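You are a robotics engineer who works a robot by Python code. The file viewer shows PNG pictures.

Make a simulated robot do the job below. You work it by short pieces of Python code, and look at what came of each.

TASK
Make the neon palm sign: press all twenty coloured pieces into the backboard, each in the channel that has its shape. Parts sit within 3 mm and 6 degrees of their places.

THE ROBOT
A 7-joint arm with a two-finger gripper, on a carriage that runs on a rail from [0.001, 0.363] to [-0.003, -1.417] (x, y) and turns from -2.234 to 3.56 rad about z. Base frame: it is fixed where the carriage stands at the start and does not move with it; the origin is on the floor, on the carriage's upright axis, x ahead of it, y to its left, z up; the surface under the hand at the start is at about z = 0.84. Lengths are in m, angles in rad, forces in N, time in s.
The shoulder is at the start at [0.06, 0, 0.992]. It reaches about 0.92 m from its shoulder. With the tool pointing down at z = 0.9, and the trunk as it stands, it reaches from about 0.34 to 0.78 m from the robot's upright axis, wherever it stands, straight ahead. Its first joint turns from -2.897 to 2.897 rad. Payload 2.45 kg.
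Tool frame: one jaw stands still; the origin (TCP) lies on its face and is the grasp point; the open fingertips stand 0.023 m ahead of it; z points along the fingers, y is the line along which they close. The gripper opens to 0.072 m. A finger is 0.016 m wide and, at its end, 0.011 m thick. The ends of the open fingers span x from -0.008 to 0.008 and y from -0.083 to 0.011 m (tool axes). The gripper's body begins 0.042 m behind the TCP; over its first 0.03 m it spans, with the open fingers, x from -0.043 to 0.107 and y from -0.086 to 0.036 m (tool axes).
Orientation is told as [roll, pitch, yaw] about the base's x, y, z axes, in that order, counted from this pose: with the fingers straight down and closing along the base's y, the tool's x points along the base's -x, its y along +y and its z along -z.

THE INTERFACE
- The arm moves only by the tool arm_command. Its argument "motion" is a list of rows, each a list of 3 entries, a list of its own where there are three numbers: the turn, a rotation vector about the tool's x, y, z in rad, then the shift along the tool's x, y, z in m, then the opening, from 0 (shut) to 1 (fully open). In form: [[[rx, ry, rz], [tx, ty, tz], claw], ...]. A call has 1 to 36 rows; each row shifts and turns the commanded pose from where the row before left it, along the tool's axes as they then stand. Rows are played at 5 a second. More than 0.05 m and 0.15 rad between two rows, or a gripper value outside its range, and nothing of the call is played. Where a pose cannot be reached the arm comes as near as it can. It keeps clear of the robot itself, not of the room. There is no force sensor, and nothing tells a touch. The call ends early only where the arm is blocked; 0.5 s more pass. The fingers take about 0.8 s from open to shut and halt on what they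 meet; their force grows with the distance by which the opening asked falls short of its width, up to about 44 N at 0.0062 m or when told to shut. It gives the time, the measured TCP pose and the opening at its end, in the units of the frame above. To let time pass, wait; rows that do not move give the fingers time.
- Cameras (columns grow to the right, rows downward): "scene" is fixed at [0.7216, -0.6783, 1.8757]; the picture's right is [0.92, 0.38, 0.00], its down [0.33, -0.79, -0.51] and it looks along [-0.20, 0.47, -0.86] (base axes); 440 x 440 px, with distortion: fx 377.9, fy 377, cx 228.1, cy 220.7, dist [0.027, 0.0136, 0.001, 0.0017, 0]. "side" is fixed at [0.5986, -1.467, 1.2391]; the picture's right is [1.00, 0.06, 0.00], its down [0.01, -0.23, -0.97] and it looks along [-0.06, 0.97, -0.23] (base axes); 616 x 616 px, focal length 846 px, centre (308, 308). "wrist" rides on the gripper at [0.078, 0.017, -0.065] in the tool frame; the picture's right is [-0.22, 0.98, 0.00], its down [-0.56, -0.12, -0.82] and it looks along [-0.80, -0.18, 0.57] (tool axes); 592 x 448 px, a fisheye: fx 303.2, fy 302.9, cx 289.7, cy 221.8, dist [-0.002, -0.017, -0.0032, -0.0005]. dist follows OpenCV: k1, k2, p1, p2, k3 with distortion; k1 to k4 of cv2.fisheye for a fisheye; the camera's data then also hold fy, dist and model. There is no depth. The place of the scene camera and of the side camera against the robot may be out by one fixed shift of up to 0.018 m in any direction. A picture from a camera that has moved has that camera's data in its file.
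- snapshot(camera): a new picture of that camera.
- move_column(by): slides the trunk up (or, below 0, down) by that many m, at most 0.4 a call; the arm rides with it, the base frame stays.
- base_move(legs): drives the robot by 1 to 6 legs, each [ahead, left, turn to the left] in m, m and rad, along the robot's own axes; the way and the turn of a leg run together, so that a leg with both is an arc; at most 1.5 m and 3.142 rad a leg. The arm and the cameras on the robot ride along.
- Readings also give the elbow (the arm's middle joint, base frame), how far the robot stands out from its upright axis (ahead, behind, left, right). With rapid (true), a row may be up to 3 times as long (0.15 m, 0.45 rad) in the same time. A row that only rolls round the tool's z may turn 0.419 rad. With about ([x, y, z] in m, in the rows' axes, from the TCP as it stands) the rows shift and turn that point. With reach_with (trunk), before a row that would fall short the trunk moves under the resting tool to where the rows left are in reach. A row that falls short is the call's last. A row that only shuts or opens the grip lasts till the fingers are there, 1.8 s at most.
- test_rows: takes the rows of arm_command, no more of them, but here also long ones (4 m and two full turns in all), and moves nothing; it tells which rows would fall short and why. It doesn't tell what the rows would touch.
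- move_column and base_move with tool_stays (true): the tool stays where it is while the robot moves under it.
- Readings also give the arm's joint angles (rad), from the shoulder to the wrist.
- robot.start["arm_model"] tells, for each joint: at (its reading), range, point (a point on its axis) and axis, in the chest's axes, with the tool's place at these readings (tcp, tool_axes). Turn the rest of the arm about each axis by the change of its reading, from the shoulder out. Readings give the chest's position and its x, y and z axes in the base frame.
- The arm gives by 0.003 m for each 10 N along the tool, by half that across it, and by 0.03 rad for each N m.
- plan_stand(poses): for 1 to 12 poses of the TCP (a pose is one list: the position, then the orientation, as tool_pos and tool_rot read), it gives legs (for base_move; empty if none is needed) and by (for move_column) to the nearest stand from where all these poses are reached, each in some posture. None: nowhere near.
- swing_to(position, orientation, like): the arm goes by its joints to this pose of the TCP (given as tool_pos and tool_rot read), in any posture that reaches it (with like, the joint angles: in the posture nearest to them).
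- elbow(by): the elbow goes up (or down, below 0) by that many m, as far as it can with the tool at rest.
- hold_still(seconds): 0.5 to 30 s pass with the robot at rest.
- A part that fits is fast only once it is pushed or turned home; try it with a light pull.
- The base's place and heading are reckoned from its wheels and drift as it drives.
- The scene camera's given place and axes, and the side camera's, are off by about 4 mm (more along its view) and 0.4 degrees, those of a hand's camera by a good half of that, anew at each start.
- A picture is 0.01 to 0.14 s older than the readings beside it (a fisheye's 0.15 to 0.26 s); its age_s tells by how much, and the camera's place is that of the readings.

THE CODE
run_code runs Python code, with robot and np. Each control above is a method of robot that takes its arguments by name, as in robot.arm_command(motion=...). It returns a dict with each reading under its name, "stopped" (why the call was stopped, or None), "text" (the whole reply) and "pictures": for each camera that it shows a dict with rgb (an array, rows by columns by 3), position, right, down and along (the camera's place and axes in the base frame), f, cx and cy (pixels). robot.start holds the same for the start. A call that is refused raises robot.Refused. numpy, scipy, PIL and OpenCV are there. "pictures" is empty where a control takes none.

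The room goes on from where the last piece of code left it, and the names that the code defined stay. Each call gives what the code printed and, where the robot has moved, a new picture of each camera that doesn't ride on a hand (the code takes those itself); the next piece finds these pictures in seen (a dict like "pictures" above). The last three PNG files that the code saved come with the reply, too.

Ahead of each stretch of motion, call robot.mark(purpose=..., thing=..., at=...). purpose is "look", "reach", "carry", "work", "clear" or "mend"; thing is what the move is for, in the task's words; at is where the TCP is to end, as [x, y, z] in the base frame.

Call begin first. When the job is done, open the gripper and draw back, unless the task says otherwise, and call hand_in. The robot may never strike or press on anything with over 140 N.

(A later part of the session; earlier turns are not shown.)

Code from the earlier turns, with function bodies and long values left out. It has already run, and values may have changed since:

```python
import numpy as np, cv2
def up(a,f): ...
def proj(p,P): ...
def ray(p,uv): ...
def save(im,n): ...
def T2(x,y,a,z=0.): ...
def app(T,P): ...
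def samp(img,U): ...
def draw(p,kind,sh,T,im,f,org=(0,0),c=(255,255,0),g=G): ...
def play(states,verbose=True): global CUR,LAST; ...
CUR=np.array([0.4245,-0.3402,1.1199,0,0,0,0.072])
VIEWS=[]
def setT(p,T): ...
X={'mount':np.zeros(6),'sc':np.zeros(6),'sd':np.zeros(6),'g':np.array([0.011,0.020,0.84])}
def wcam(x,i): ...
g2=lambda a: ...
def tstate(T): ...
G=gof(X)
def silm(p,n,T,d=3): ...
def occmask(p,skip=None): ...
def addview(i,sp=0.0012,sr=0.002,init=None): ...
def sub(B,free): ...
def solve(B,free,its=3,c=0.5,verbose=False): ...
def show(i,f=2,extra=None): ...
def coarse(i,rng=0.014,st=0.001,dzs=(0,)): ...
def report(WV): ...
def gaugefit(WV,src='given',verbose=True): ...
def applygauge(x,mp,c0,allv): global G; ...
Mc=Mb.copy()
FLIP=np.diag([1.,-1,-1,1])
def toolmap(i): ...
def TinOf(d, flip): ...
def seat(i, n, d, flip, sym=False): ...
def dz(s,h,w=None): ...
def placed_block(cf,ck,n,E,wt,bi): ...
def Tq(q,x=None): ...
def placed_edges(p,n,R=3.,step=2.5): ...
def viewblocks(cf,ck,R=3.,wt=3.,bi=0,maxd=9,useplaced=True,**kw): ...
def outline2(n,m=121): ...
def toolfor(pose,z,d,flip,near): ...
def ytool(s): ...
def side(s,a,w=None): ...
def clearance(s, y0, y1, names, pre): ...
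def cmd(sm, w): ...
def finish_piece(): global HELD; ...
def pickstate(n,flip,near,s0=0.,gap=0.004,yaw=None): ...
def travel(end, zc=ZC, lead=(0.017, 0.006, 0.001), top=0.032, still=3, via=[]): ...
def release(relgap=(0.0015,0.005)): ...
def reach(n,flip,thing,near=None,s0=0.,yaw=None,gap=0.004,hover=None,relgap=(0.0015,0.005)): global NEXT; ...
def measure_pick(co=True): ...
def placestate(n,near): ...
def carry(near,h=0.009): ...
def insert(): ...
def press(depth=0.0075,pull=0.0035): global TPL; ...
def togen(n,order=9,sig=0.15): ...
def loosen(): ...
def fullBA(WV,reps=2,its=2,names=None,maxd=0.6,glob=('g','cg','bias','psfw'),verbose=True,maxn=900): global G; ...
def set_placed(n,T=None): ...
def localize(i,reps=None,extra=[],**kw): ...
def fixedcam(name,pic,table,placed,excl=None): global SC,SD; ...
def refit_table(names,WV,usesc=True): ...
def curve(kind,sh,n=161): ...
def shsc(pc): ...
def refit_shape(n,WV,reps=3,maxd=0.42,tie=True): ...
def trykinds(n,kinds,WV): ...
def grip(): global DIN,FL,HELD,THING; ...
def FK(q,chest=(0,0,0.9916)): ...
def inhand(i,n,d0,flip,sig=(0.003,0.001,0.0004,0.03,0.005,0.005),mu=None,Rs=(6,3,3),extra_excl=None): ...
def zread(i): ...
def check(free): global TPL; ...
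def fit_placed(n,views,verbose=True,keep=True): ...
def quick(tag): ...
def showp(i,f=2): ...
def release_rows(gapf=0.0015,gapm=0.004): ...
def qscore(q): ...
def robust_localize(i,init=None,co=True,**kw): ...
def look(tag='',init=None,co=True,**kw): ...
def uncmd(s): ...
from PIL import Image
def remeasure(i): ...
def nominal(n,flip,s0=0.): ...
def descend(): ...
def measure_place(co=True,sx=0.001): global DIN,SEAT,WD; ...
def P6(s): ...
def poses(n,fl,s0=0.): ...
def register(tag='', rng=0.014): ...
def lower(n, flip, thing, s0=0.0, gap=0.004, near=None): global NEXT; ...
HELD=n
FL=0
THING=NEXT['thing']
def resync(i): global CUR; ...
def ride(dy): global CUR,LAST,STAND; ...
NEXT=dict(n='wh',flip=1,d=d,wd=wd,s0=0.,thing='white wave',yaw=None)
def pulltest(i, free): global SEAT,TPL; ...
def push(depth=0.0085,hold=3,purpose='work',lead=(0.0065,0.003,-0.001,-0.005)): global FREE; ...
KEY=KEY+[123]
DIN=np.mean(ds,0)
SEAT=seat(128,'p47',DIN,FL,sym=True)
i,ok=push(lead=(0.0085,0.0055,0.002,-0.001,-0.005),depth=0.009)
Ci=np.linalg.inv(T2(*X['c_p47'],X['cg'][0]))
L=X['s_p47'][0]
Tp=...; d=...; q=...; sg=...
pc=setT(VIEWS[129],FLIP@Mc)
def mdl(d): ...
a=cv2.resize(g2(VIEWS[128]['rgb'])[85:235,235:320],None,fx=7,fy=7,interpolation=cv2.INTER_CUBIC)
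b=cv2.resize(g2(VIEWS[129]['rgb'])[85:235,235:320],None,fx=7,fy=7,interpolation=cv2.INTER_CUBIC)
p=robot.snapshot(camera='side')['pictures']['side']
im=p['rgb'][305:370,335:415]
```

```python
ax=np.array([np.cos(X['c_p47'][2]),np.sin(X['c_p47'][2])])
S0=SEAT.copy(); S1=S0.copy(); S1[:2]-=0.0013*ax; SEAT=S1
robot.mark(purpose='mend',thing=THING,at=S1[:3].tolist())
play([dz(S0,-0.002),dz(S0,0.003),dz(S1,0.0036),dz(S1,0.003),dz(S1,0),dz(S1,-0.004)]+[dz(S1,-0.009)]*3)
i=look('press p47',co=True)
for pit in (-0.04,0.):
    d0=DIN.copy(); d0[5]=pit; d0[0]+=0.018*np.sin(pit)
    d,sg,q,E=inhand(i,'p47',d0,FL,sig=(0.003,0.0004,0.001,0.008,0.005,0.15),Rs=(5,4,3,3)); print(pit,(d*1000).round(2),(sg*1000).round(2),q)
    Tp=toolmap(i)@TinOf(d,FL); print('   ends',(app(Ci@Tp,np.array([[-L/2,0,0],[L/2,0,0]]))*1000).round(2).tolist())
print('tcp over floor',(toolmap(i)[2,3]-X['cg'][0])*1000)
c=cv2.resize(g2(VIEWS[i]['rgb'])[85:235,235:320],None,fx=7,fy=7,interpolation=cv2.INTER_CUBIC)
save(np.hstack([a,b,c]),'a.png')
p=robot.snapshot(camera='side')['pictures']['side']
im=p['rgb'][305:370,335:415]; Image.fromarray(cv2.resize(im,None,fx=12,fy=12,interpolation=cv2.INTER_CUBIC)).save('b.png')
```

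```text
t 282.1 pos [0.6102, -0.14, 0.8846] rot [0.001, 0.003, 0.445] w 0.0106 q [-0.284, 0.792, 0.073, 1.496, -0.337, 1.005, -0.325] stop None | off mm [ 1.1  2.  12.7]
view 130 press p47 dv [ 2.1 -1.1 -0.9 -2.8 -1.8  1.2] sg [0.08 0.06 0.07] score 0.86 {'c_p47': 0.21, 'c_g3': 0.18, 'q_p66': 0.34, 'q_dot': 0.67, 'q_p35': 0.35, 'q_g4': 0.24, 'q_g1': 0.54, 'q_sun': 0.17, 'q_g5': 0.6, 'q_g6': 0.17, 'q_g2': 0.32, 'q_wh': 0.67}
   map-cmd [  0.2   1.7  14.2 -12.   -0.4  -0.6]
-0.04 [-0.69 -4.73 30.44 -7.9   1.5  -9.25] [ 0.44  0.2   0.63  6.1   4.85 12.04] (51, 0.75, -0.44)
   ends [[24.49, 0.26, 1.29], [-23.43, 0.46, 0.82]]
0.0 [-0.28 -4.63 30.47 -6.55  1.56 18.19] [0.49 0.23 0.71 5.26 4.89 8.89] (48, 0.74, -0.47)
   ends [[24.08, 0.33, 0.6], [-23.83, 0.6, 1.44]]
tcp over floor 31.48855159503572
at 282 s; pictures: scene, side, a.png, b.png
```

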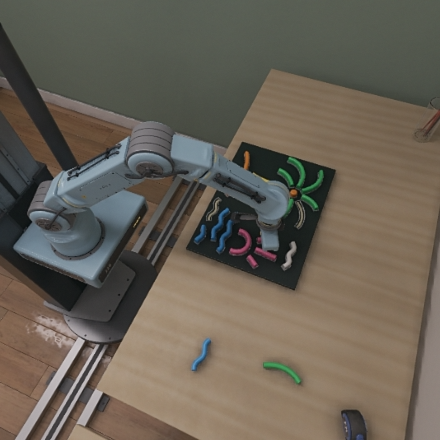

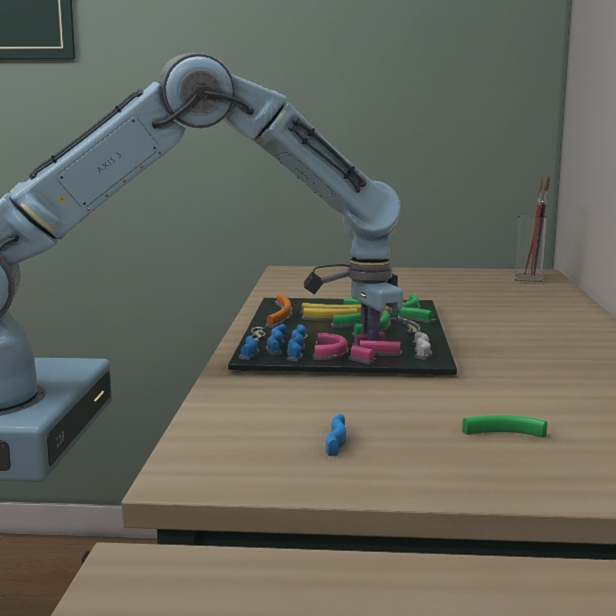

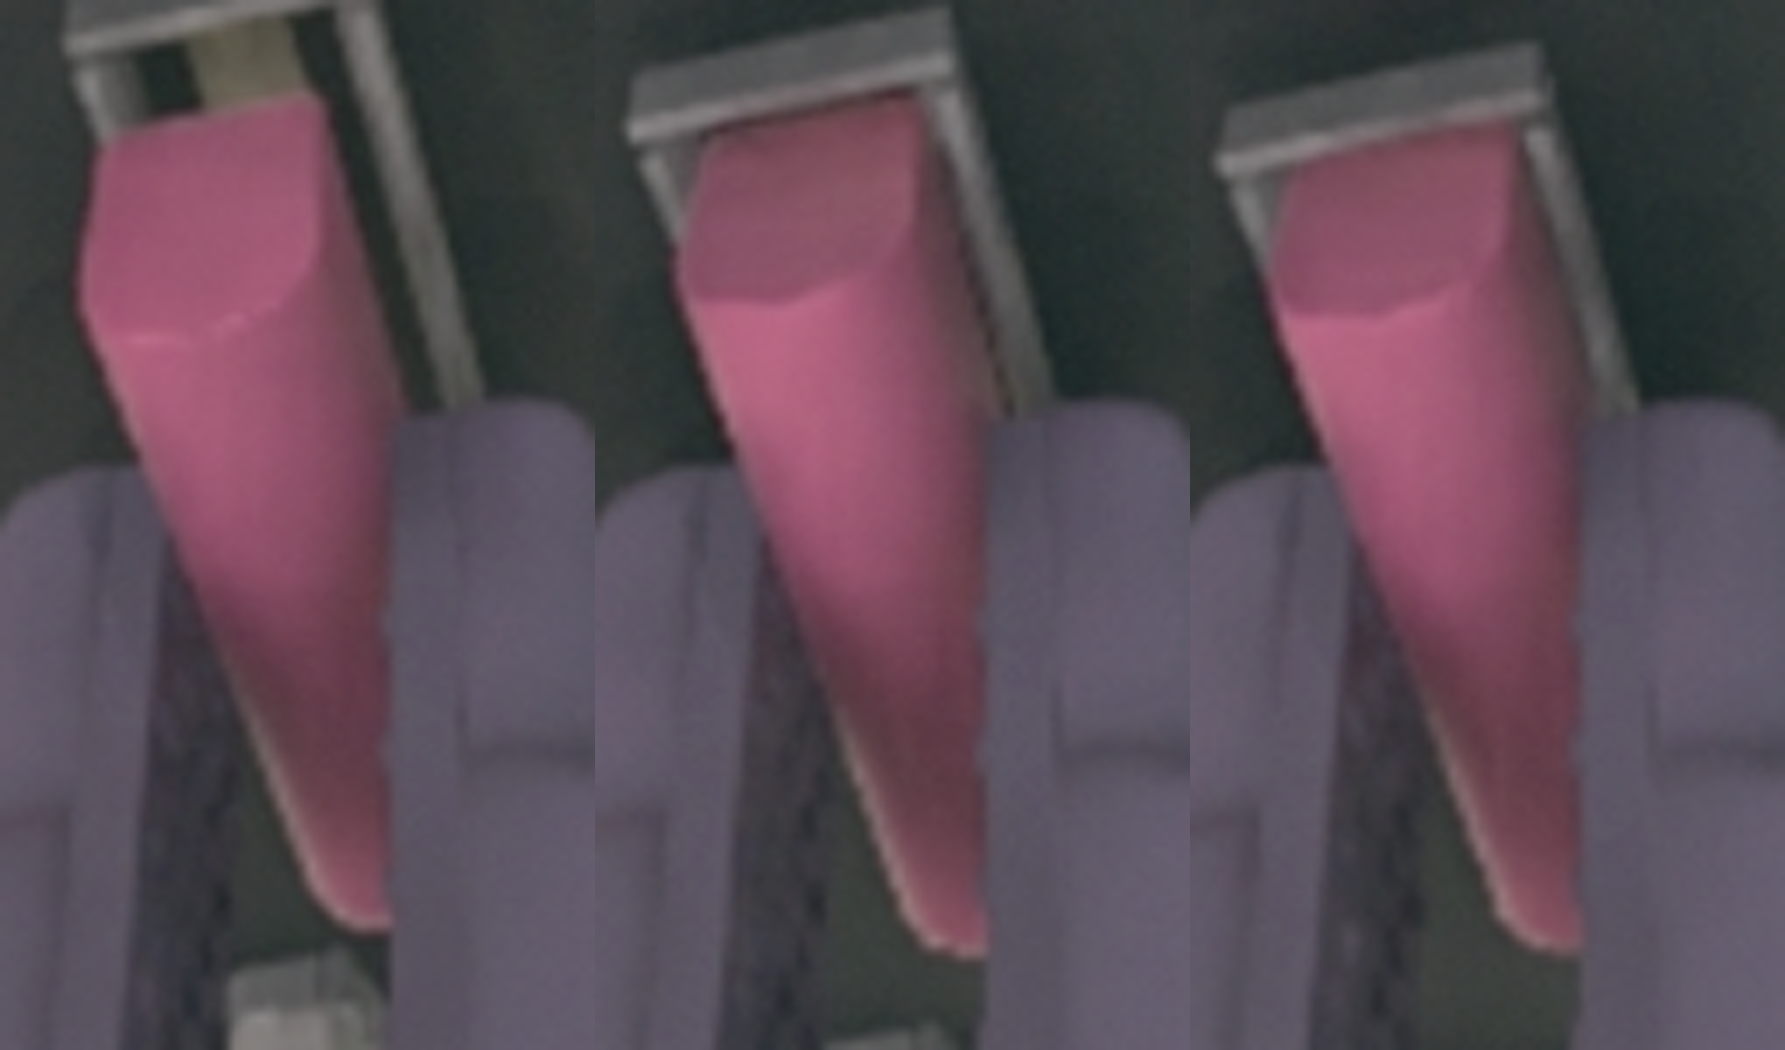

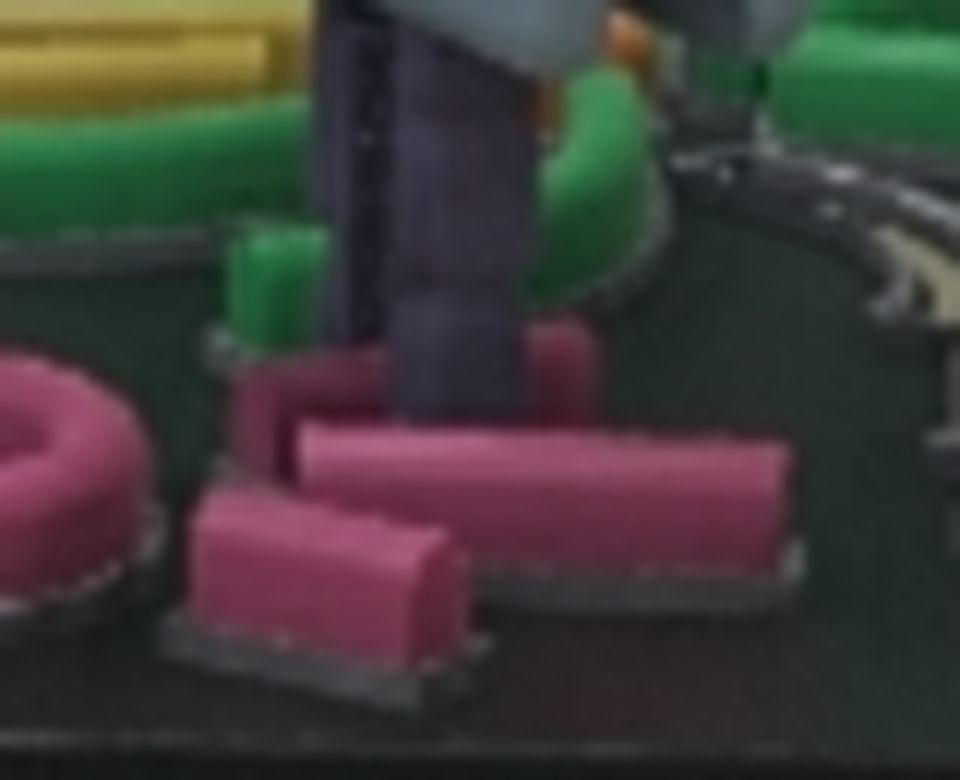

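```python
def endh(k,n,uv,sgn):
    p=wcam(X,k); Cn=np.linalg.inv(T2(*X['c_'+n],X['cg'][0])); o=app(Cn,p['position']); D=Cn[:3,:3]@ray(p,np.array([uv],float))[0]
    t=(sgn*X['s_'+n][0]/2-o[0])/D[0]; P=o+D*t; return (P[1]*1000).round(2),((P[2]-G['H'])*1000).round(2),'dz/dx %.2f'%(D[2]/D[0])
def edge_v(k,u,v0,v1,sign=1):
    I=cv2.GaussianBlur(VIEWS[k]['rgb'].astype(np.float32),(0,0),0.6); vs=np.arange(v0,v1,0.1)
    pr=samp(I,np.stack([np.full_like(vs,u),vs],1))[:,0]; g=np.gradient(pr)*sign; return vs[g.argmax()]
for k in (128,129,130):
    vn=edge_v(k,261.,124,138,1 if k>128 else 1); vf=edge_v(k,288.,212,226,-1); print(k,vn,vf,endh(k,'p47',(261,vn),-1),endh(k,'p47',(289,vf),1))
p=wcam(X,130); T=Tq(X['q_p66']); Lp=X['s_p66'][0]; uv=proj(p,app(T,np.array([[-Lp/2,0,G['H']],[Lp/2,0,G['H']]]))); print(uv,X['c_p66'])
for j,sgn in ((0,-1),(1,1)):
    v=edge_v(130,uv[j,0],uv[j,1]-5,uv[j,1]+5,1 if uv[j,1]<uv[1-j,1] else -1); print('p66',v,endh(130,'p66',(uv[j,0],v),sgn))
pp=dict(VIEWS[130]); X['q_p47']=np.r_[X['c_p47'],0.0006,0,0]
im=up(g2(VIEWS[130]['rgb']),6); draw(p,'arc',X['s_p47'],Tq(X['q_p47']),im,6,g=G); draw(p,'arc',X['s_p66'],Tq(X['q_p66']),im,6,g=G); save(im[500:1500,850:2000],'a.png')
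```

```text
128 132.49999999999952 217.4999999999997 (np.float64(-0.1), np.float64(11.95), 'dz/dx -1.35') (np.float64(-1.84), np.float64(11.9), 'dz/dx -0.74')
129 127.19999999999982 221.49999999999946 (np.float64(0.25), np.float64(-0.1), 'dz/dx -1.36') (np.float64(-1.44), np.float64(5.15), 'dz/dx -0.69')
130 129.4999999999997 220.49999999999952 (np.float64(0.39), np.float64(-1.57), 'dz/dx -1.38') (np.float64(-1.09), np.float64(1.98), 'dz/dx -0.72')
[[166.2620275  135.74559673]
 [168.38293337 231.1886025 ]] [ 0.62842605 -0.18937423 -0.06647347]
p66 134.3455967261001 (np.float64(0.0), np.float64(0.12), 'dz/dx -1.12')
p66 230.48860250070484 (np.float64(-0.25), np.float64(0.29), 'dz/dx -0.59')
at 282 s; pictures: a.png
```

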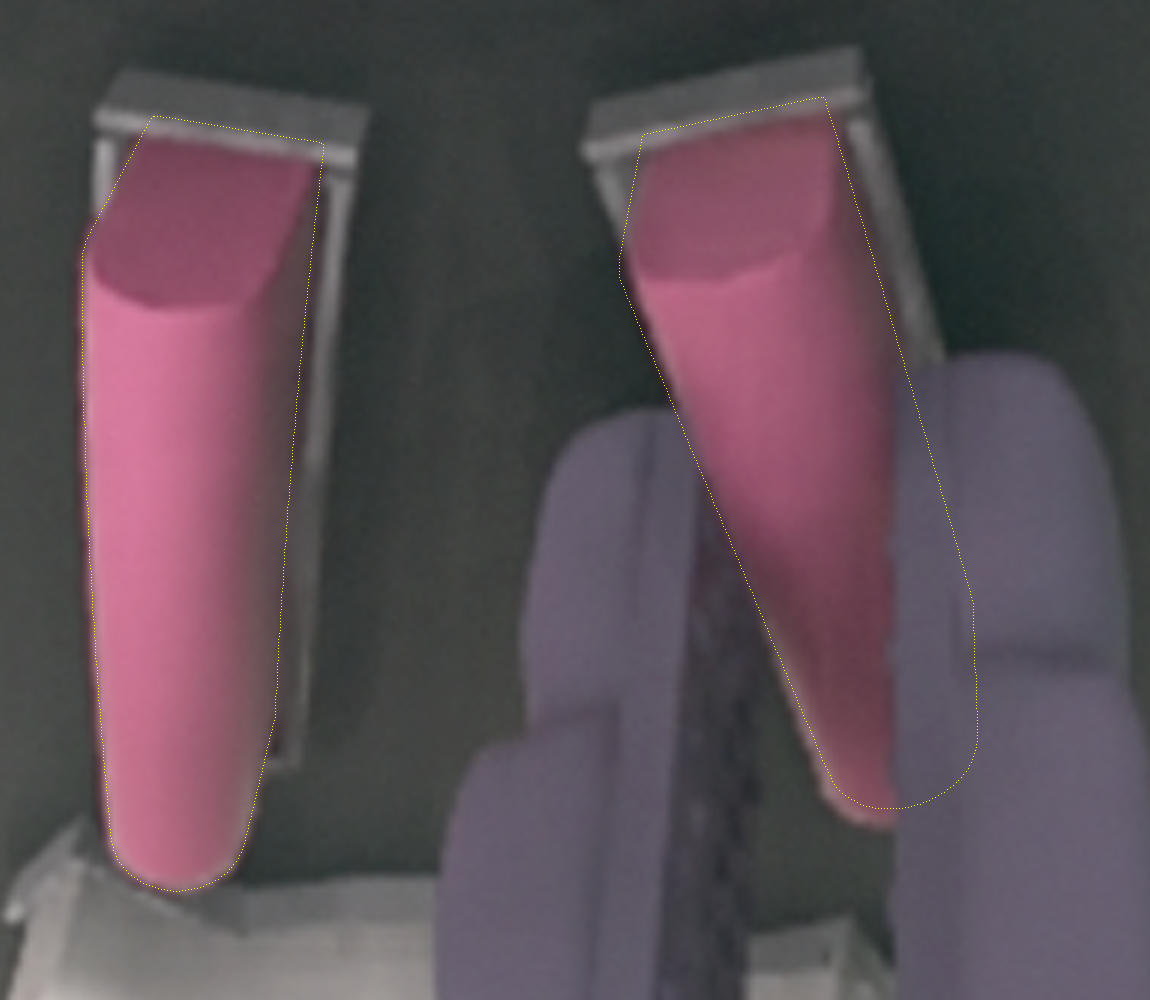

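```python
robot.mark(purpose='mend',thing=THING,at=S1[:3].tolist())
Sn=dz(S1,-0.0003)
play([dz(Sn,-0.003),Sn,dz(Sn,0,0.0175),side(dz(Sn,0.0003,0.0175),0.0008),side(dz(Sn,0.0003,0.0175),0.0008),side(dz(Sn,0.0003,0.0175),0.0008)])
i=look('eased p47',co=True); p=wcam(X,i)
uv=proj(p,app(Tq(X['q_p47']),np.array([[-L/2,0,G['H']],[L/2,0,G['H']]]))); print(uv)
vn=edge_v(i,uv[0,0],uv[0,1]-6,uv[0,1]+6,1); vf=edge_v(i,min(uv[1,0],288),uv[1,1]-6,uv[1,1]+7,-1); print(vn,vf,endh(i,'p47',(uv[0,0],vn),-1),endh(i,'p47',(min(uv[1,0],288),vf),1))
print('tcp over floor',(toolmap(i)[2,3]-X['cg'][0])*1000)
im=up(g2(VIEWS[i]['rgb']),6); draw(p,'arc',X['s_p47'],Tq(X['q_p47']),im,6,g=G); draw(p,'arc',X['s_p66'],Tq(X['q_p66']),im,6,g=G); save(im[500:1500,850:2000],'a.png')
```

```text
t 283.6 pos [0.6104, -0.1398, 0.8857] rot [0.008, -0.003, 0.446] w 0.0176 q [-0.278, 0.787, 0.08, 1.504, -0.328, 0.993, -0.326] stop None | off mm [1.7 1.5 4.8]
view 131 eased p47 dv [ 1.4 -0.5 -0.1 -1.5 -3.3  2.4] sg [0.08 0.06 0.07] score 0.83 {'c_g3': 0.2, 'q_p66': 0.35, 'q_dot': 0.69, 'q_p35': 0.36, 'q_g4': 0.27, 'q_g1': 0.27, 'q_sun': 0.17, 'q_g5': 0.68, 'q_g6': 0.22, 'q_y2': 0.33, 'q_g2': 0.34, 'q_wh': 0.4}
   map-cmd [  0.2   1.2   4.5 -12.    8.   -6.1]
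[[257.74023918 136.18863064]
 [290.29150236 219.16992778]]
135.18863063580108 219.26992778251437 (np.float64(-0.04), np.float64(0.07), 'dz/dx -1.32') (np.float64(-1.04), np.float64(0.48), 'dz/dx -0.72')
tcp over floor 30.78904153506956
at 284 s; pictures: scene, side, a.png
```

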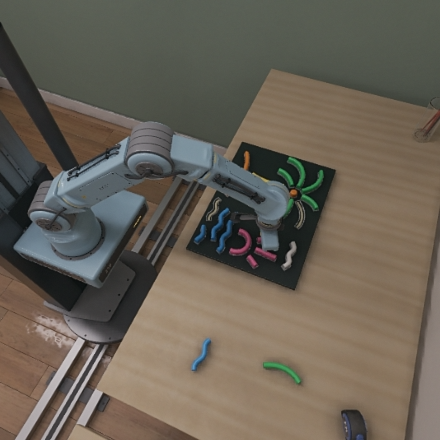

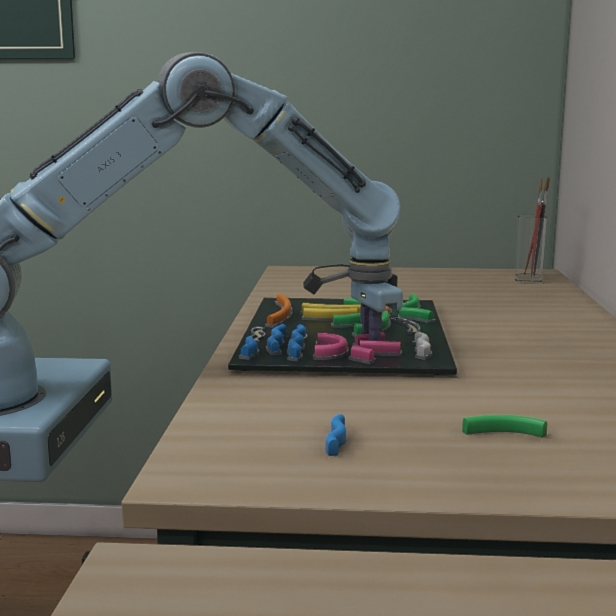

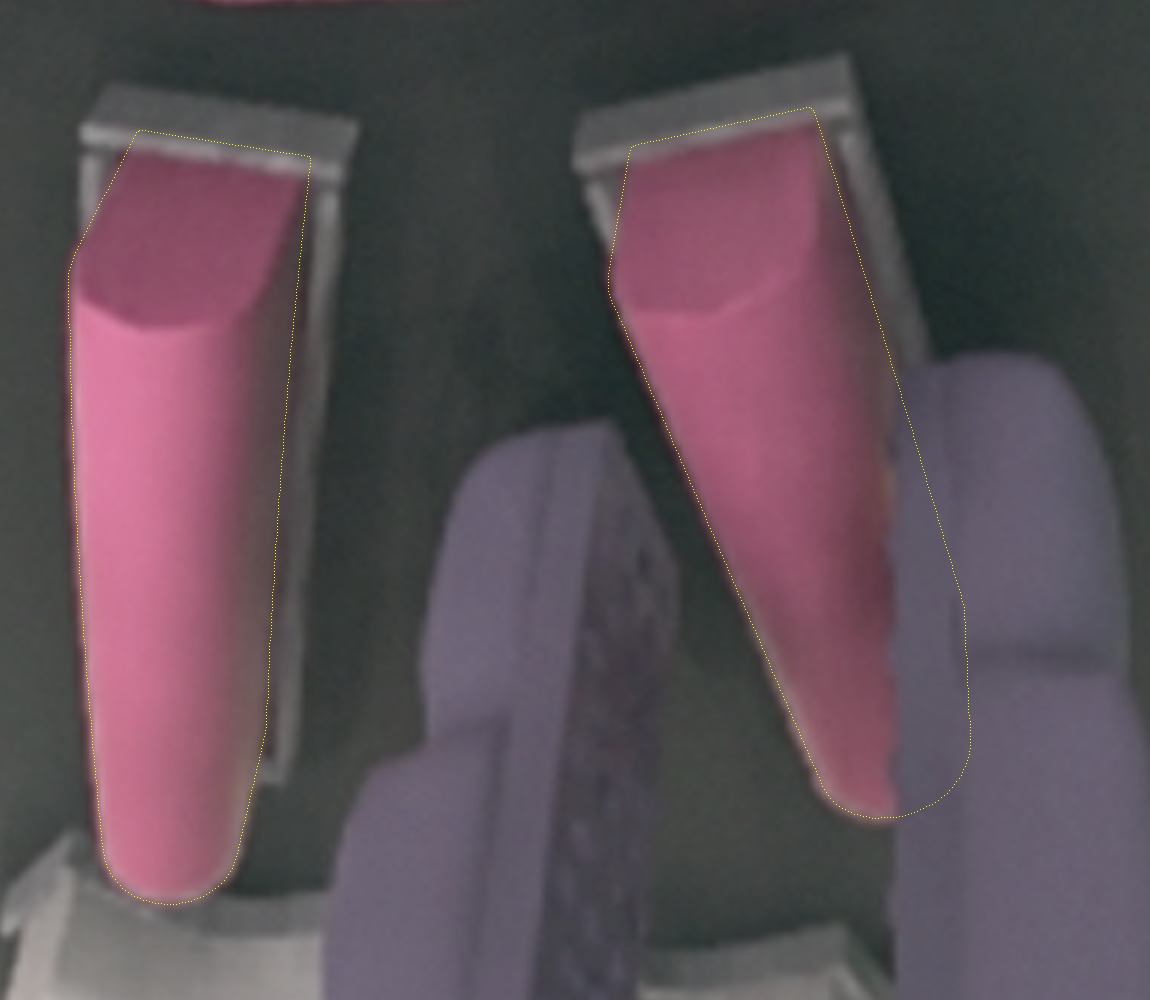

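```python
D=np.linalg.inv(toolmap(i))@T2(*X['c_p47'],X['cg'][0]+0.0003); print(D[:3,3]*1000)
gap=-D[1,3]-0.0046; Sg=side(CUR,-gap,0.); print('gap',gap)
play([dz(Sg,0,0.0175),Sg,Sg])
j=look('regrip p47',init=X['v%d'%i],co=False); mu=DIN.copy(); mu[2]=toolmap(j)[2,3]-X['cg'][0]-0.0003; mu[0]=D[0,3]
DIN,sg,q,E=inhand(j,'p47',mu,FL,sig=(0.0005,0.0003,0.0002,0.004,0.003,0.003)); VIEWS[j]['Tin']=TinOf(DIN,FL); print((DIN*1000).round(2),q)
SEAT=seat(j,'p47',DIN,FL,sym=True); SEAT[[0,1,3]]=CUR[[0,1,3]]
i,ok=push(lead=(-0.002,-0.005)); save(showp(i),'a.png')
```

```text
[-0.2598989  -5.81276481 30.44562332]
gap 0.0012127648113478481
t 284.7 pos [0.6117, -0.1404, 0.8857] rot [0.009, -0.005, 0.446] w 0.0108 q [-0.276, 0.787, 0.082, 1.501, -0.328, 0.995, -0.328] stop None | off mm [2.4 2.  4.8]
view 132 regrip p47 dv [ 1.3 -0.9 -1.4 -3.3 -3.1  0.5] sg [0.07 0.06 0.07] score 0.85 {'c_p47': 0.23, 'c_g3': 0.18, 'q_p66': 0.38, 'q_dot': 0.68, 'q_p35': 0.42, 'q_g4': 0.22, 'q_g1': 0.48, 'q_sun': 0.18, 'q_g5': 0.52, 'q_g6': 0.19, 'q_y2': 0.32, 'q_g2': 0.3, 'q_wh': 0.66}
   map-cmd [  0.9   1.9   4.7 -11.9   8.5  -6.9]
[-0.4  -4.92 30.63 -5.74  0.61  0.46] (50, 0.74, -0.15)
   piece to channel: dx -1.06 dy -0.42 dz -0.31 mm, turn 6.2 mrad; tilt [-6.5 -7.9]
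t 285.8 pos [0.6117, -0.1404, 0.8856] rot [0.006, -0.007, 0.446] w 0.0108 q [-0.278, 0.791, 0.08, 1.499, -0.33, 0.993, -0.326] stop None | off mm [ 2.4  2.  13.6]
view 133 press p47 dv [ 1.7 -1.3 -1.  -3.9 -2.5 -0.1] sg [0.07 0.06 0.06] score 0.81 {'c_p47': 0.24, 'c_g3': 0.18, 'q_p66': 0.35, 'q_dot': 0.67, 'q_p35': 0.41, 'q_g4': 0.26, 'q_g1': 0.2, 'q_sun': 0.2, 'q_g5': 0.55, 'q_g6': 0.18, 'q_y2': 0.33, 'q_g2': 0.3, 'q_wh': 0.55}
   map-cmd [  0.9   1.9  13.5 -11.7   6.6  -8.3]
   piece to channel: dx -1.08 dy -0.43 dz -0.31 mm, turn 6.1 mrad; tilt [-7.9 -5.9]
t 287.1 pos [0.6117, -0.1404, 0.8856] rot [0.007, -0.004, 0.444] w 0.0108 q [-0.278, 0.785, 0.08, 1.503, -0.33, 0.991, -0.326] stop None | off mm [2.4 2.  2.6]
view 134 pull p47 dv [ 1.7 -1.4 -1.  -4.3 -2.7 -0.1] sg [0.07 0.06 0.06] score 0.82 {'c_p47': 0.23, 'c_g3': 0.17, 'q_p66': 0.32, 'q_dot': 0.73, 'q_p35': 0.43, 'q_g4': 0.36, 'q_g1': 0.2, 'q_sun': 0.19, 'q_g5': 0.48, 'q_g6': 0.16, 'q_g2': 0.31, 'q_wh': 0.34}
   map-cmd [  0.9   1.9   2.6 -11.8   6.5  -7.9]
   FAST free 4.7 delta -2.6 depth 0.31 moved [ 0.01 -0.01 -0.01] read rise [0.  0.  2.6]
at 287 s; pictures: scene, side, a.png
```

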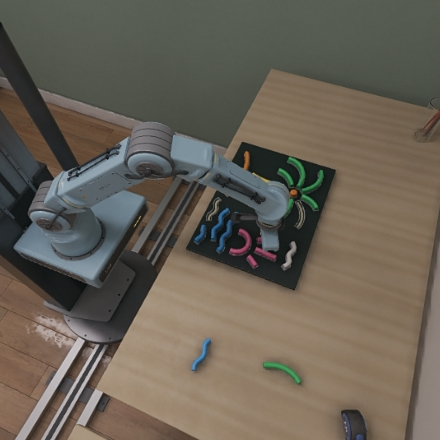

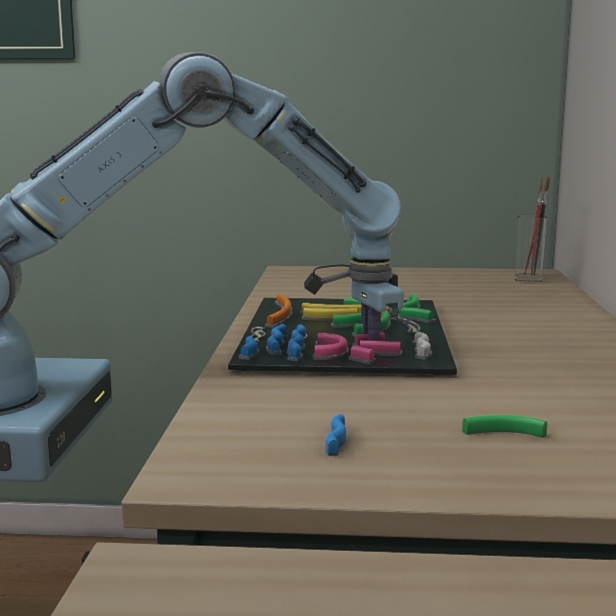

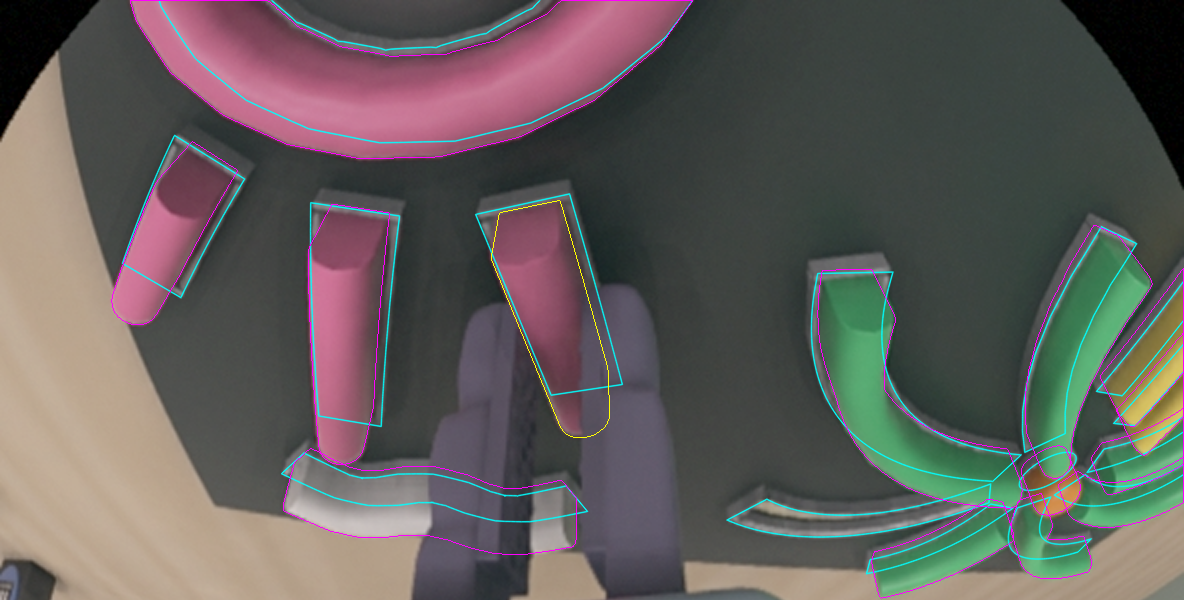

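```python
TPL=T2(*X['c_p47'],X['cg'][0]); KEY=KEY+[128]
OFF=np.array([0.0002,0.0012,0.0018])
reach('g3',0,'last green leaf',near=0.1,s0=0.010)
i=measure_pick(); save(showp(i),'a.png')
```

```text
g3 pick [ 0.7648 -0.4618  0.8715  0.1194  0.      0.    ] clear [(175.9, 'b88'), (176.6, 'b88')]
t 292.4 pos [0.7614, -0.4581, 0.8719] rot [0.006, 0.003, 0.117] w 0.0234 q [0.178, 1.194, -0.019, 0.653, -0.429, 1.545, -0.754] stop None | off mm [-1.4  0.7  2.2]
view 135 at g3 dv [ 0.7 -1.3 -0.3 -0.1 -0.1  2.4] sg [0.15 0.08 0.16] score 1.07 {'p_g3': 0.48}
   map-cmd [-2.2  1.   2.9 -5.3  9.3  1.3]
   in tool: map [-12.5  -9.6  31.6 161.1   9.2  -2.1] seen [-12.4  -9.6  31.6 160.6   9.1  -2.2] (177, 0.46, -0.29) wanted [ -9.9  -5.3  30.6 166.4   0.    0. ]
   shift [ 2.8 -3.7 -1.1  5.8  0.   0. ]
at 292 s; pictures: scene, side, a.png
```

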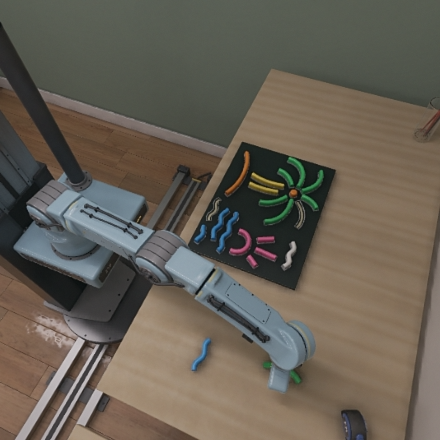

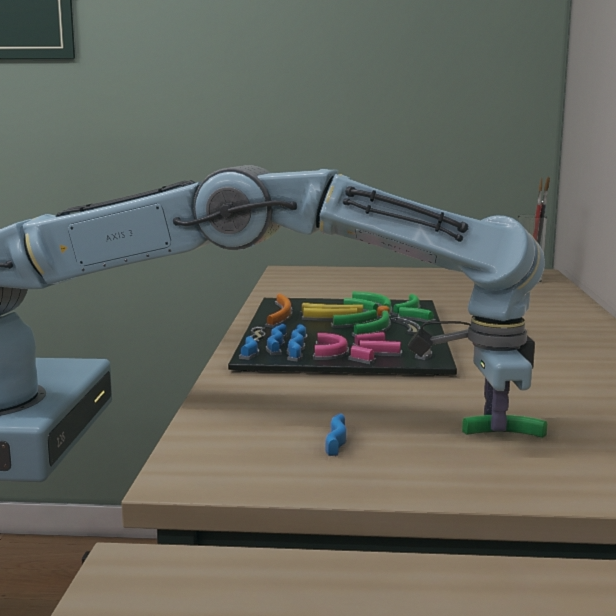

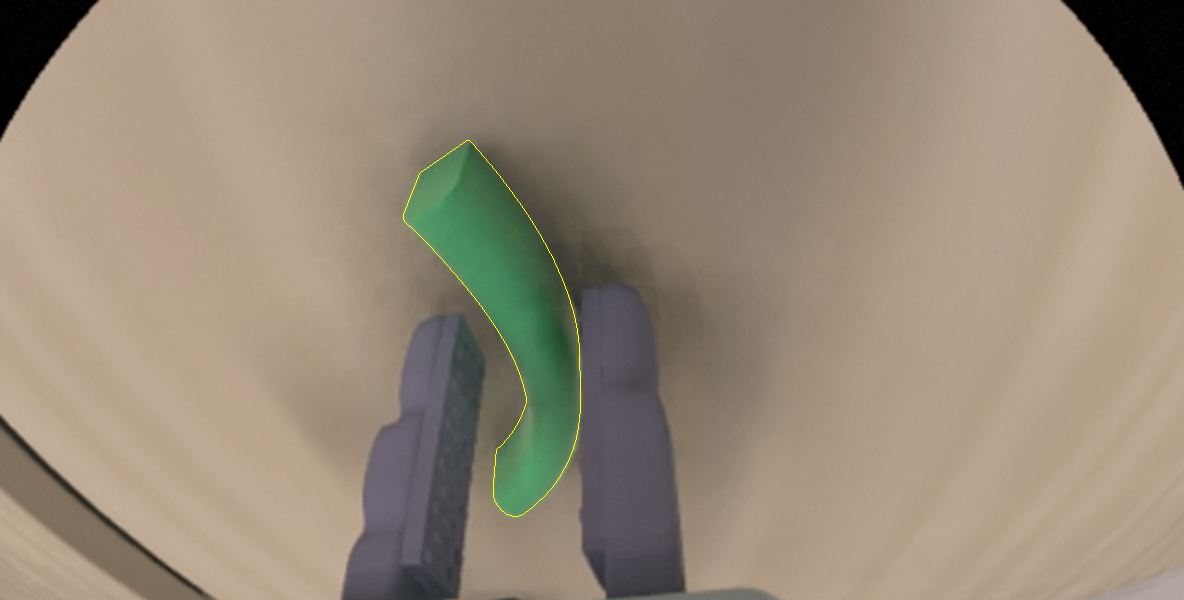

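```python
NEXT['dl'][2]*=0.7
i=grip(); save(showp(i),'a.png')
OFF=np.array([0.0003,0.0012,0.0045])
carry(-1.13); i=measure_place(); save(showp(i),'b.png')
```

```text
t 293.5 pos [0.7657, -0.4616, 0.8723] rot [0.009, 0.001, 0.115] w 0.0114 q [0.182, 1.213, -0.023, 0.611, -0.438, 1.576, -0.771] stop None | off mm [0.1 0.3 3.3]
view 136 gripped g3 dv [ 0.7 -1.3 -0.3 -0.1 -0.1  2.4] sg [1000. 1000. 1000.] score 9.00 {}
   map-cmd [ -3.   -0.    2.7 -11.9   7.8   1.3]
   held [ -9.63  -5.63  30.79 174.41   0.05  -0.3 ] +- [0.2  0.12 0.25 2.98 3.84 2.55] (124, 0.48, -0.57) hz 30.74
g3 place [ 0.6885 -0.0038  0.8854 -1.1226  0.      0.    ] clear [(19.8, 'g6'), (11.7, 'g5')]
t 297.2 pos [0.6896, -0.0021, 0.8944] rot [0.002, 0.006, -1.126] w 0.0114 q [-0.557, 1.182, -0.295, 0.637, -0.195, 1.611, 1.031] stop None | off mm [2.6 2.7 4.5]
view 137 over g3 dv [-0.6 -1.3 -1.6 -2.   0.6 -2. ] sg [0.12 0.08 0.12] score 1.05 {'c_g3': 0.43, 'q_dot': 0.22, 'q_g4': 0.64, 'q_sun': 0.3, 'q_g5': 0.56, 'q_g6': 0.48, 'q_y1': 0.15}
   map-cmd [ 1.9  5.4  5.  -3.4 -2.9  3.6]
   held [ -9.62  -5.43  30.79 167.98  -0.03  -0.09] (119, 0.33, -0.12) change [ 0.01  0.2  -0.   -6.43 -0.07  0.21]
   piece to channel: dx -1.52 dy -4.29 dz -9.44 mm, turn -1.1 mrad; tilt [2.9 3.5]
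at 297 s; pictures: scene, side, a.png, b.png
```

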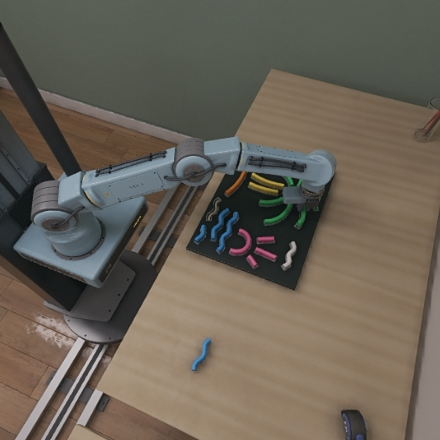

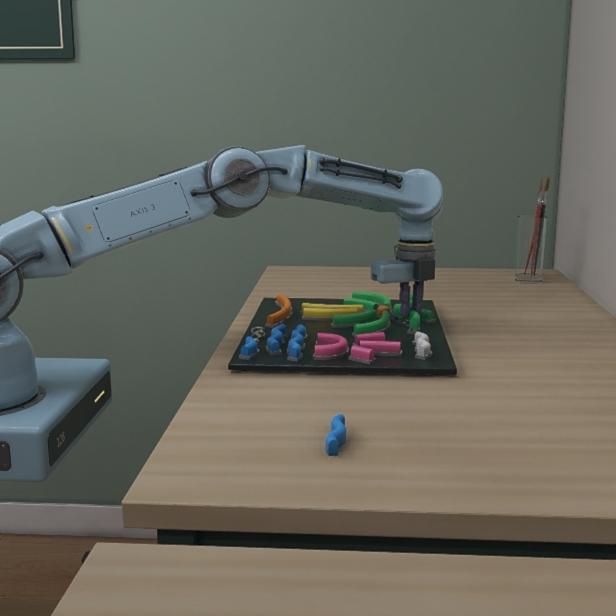

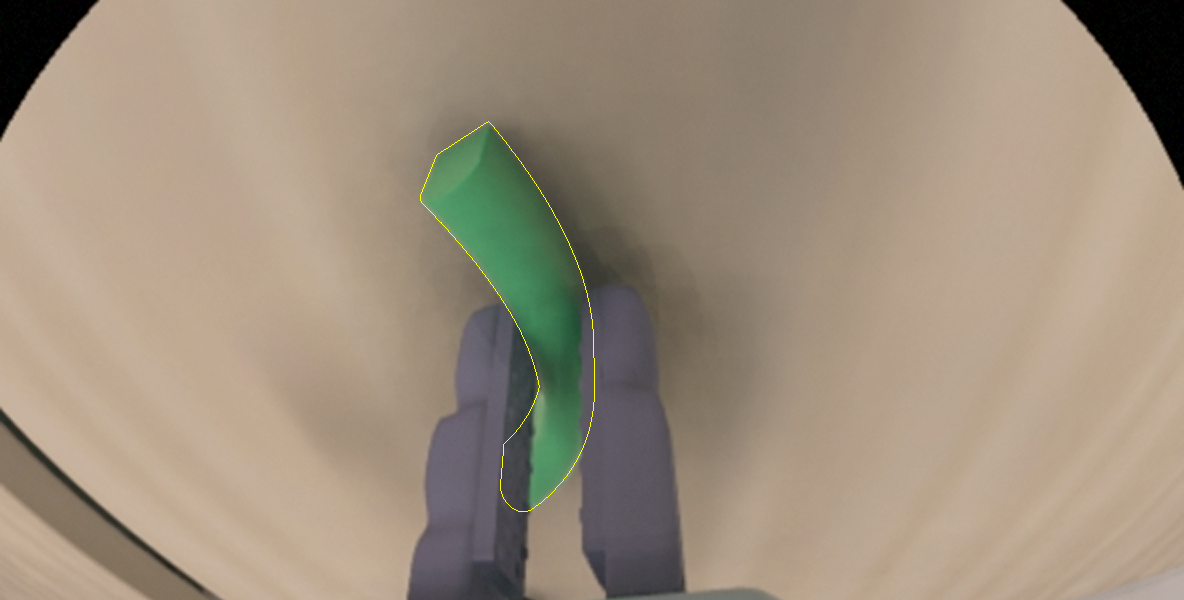

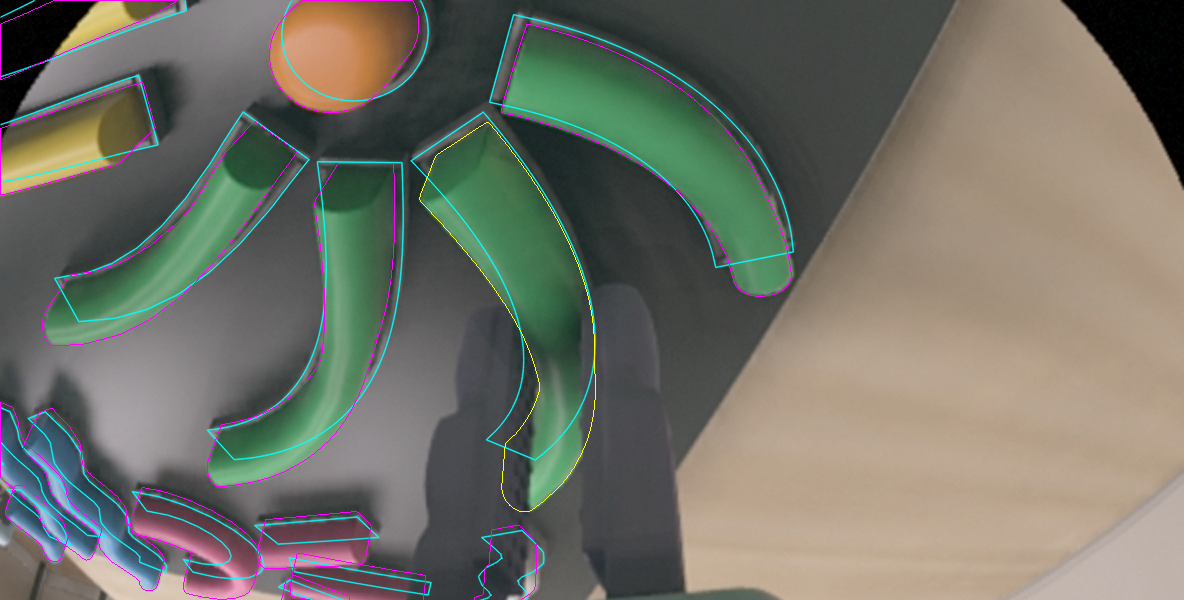

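```python
Tp=toolmap(i)@TinOf(DIN,FL); O=outline2('g3'); A=app(Tp,np.c_[O,np.zeros(len(O))])[:,:2]
for m in ('g6','g5','dot'):
    O=outline2(m); B=app(Tq(X['q_'+m]),np.c_[O,np.zeros(len(O))])[:,:2]; print(m,'gap mm',(np.linalg.norm(A[:,None]-B[None],axis=2).min()*1000).round(1))
SEAT[:2]=CUR[:2]+0.9*(SEAT[:2]-CUR[:2]); h=0.0075
play([dz(SEAT,0.0085),dz(SEAT,h),dz(SEAT,h),dz(SEAT,h)])
i=measure_place(); save(showp(i),'b.png')
```

```text
g6 gap mm 5.3
g5 gap mm 12.5
dot gap mm 16.6
t 298.1 pos [0.6886, -0.0071, 0.8923] rot [0.0, 0.006, -1.126] w 0.0114 q [-0.557, 1.164, -0.291, 0.681, -0.185, 1.578, 1.035] stop None | off mm [3.  1.6 4.4]
view 138 over g3 dv [-0.1 -1.  -2.  -2.1 -0.9 -1.1] sg [0.12 0.09 0.12] score 0.91 {'c_g3': 0.3, 'q_dot': 0.31, 'q_g4': 0.43, 'q_sun': 0.22, 'q_g5': 0.56, 'q_g6': 0.53, 'q_y1': 0.14}
   map-cmd [ 1.8  3.9  4.9 -3.  -3.5  4.2]
   held [ -9.58  -5.31  30.81 166.18  -0.48   0.82] (112, 0.51, 0.0) change [ 0.04  0.18  0.02 -3.73 -0.47  0.97]
   piece to channel: dx -0.13 dy 0.90 dz -7.41 mm, turn -3.0 mrad; tilt [4.2 3.9]
at 298 s; pictures: scene, side, b.png
```

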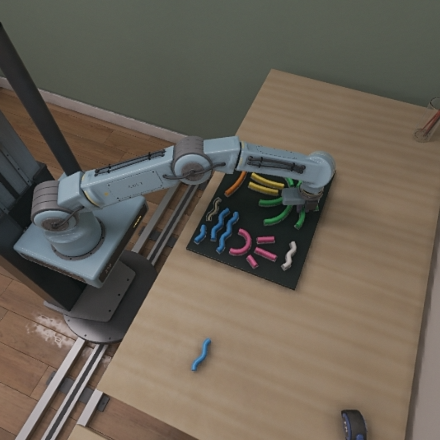

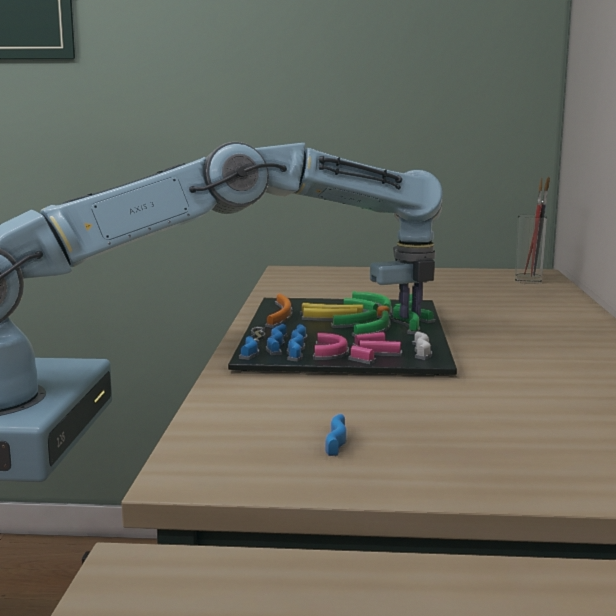

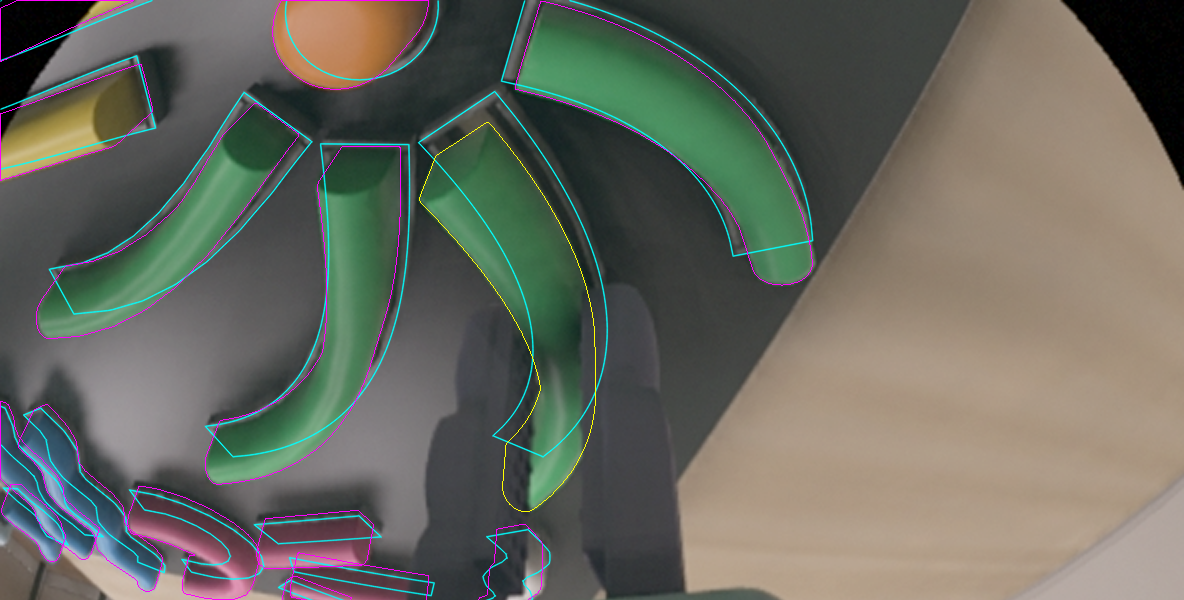

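```python
SEAT[:2]=CUR[:2]+0.8*(SEAT[:2]-CUR[:2]); S=SEAT.copy()
robot.mark(purpose='work',thing=THING,at=S[:3].tolist())
play([dz(S,h) for h in (0.0058,0.003,0.,-0.0015,-0.0015,-0.0015)])
j=look('in g3',co=True); seat(j,HELD,DIN,FL); h0=(toolmap(j)@TinOf(DIN,FL))[2,3]-X['cg'][0]
if h0<0.0016:
    i,ok=push(lead=(-0.005,)); save(showp(i),'a.png')
else: save(showp(j),'a.png')
```

```text
t 299.4 pos [0.687, -0.0073, 0.8893] rot [0.001, 0.001, -1.133] w 0.0114 q [-0.56, 1.168, -0.293, 0.684, -0.182, 1.567, 1.047] stop None | off mm [ 1.5  0.7 10.3]
view 139 in g3 dv [ 0.3 -1.2 -0.8 -1.7 -0.  -2.6] sg [0.13 0.1  0.12] score 1.03 {'c_g3': 0.26, 'q_dot': 0.31, 'q_g4': 0.42, 'q_g5': 0.57, 'q_g6': 0.44}
   map-cmd [ 1.4  3.8 11.2 -7.8 -3.2  1.1]
   piece to channel: dx 0.34 dy 0.40 dz -4.84 mm, turn 4.8 mrad; tilt [1.1 3.1]
at 299 s; pictures: scene, side, a.png
```

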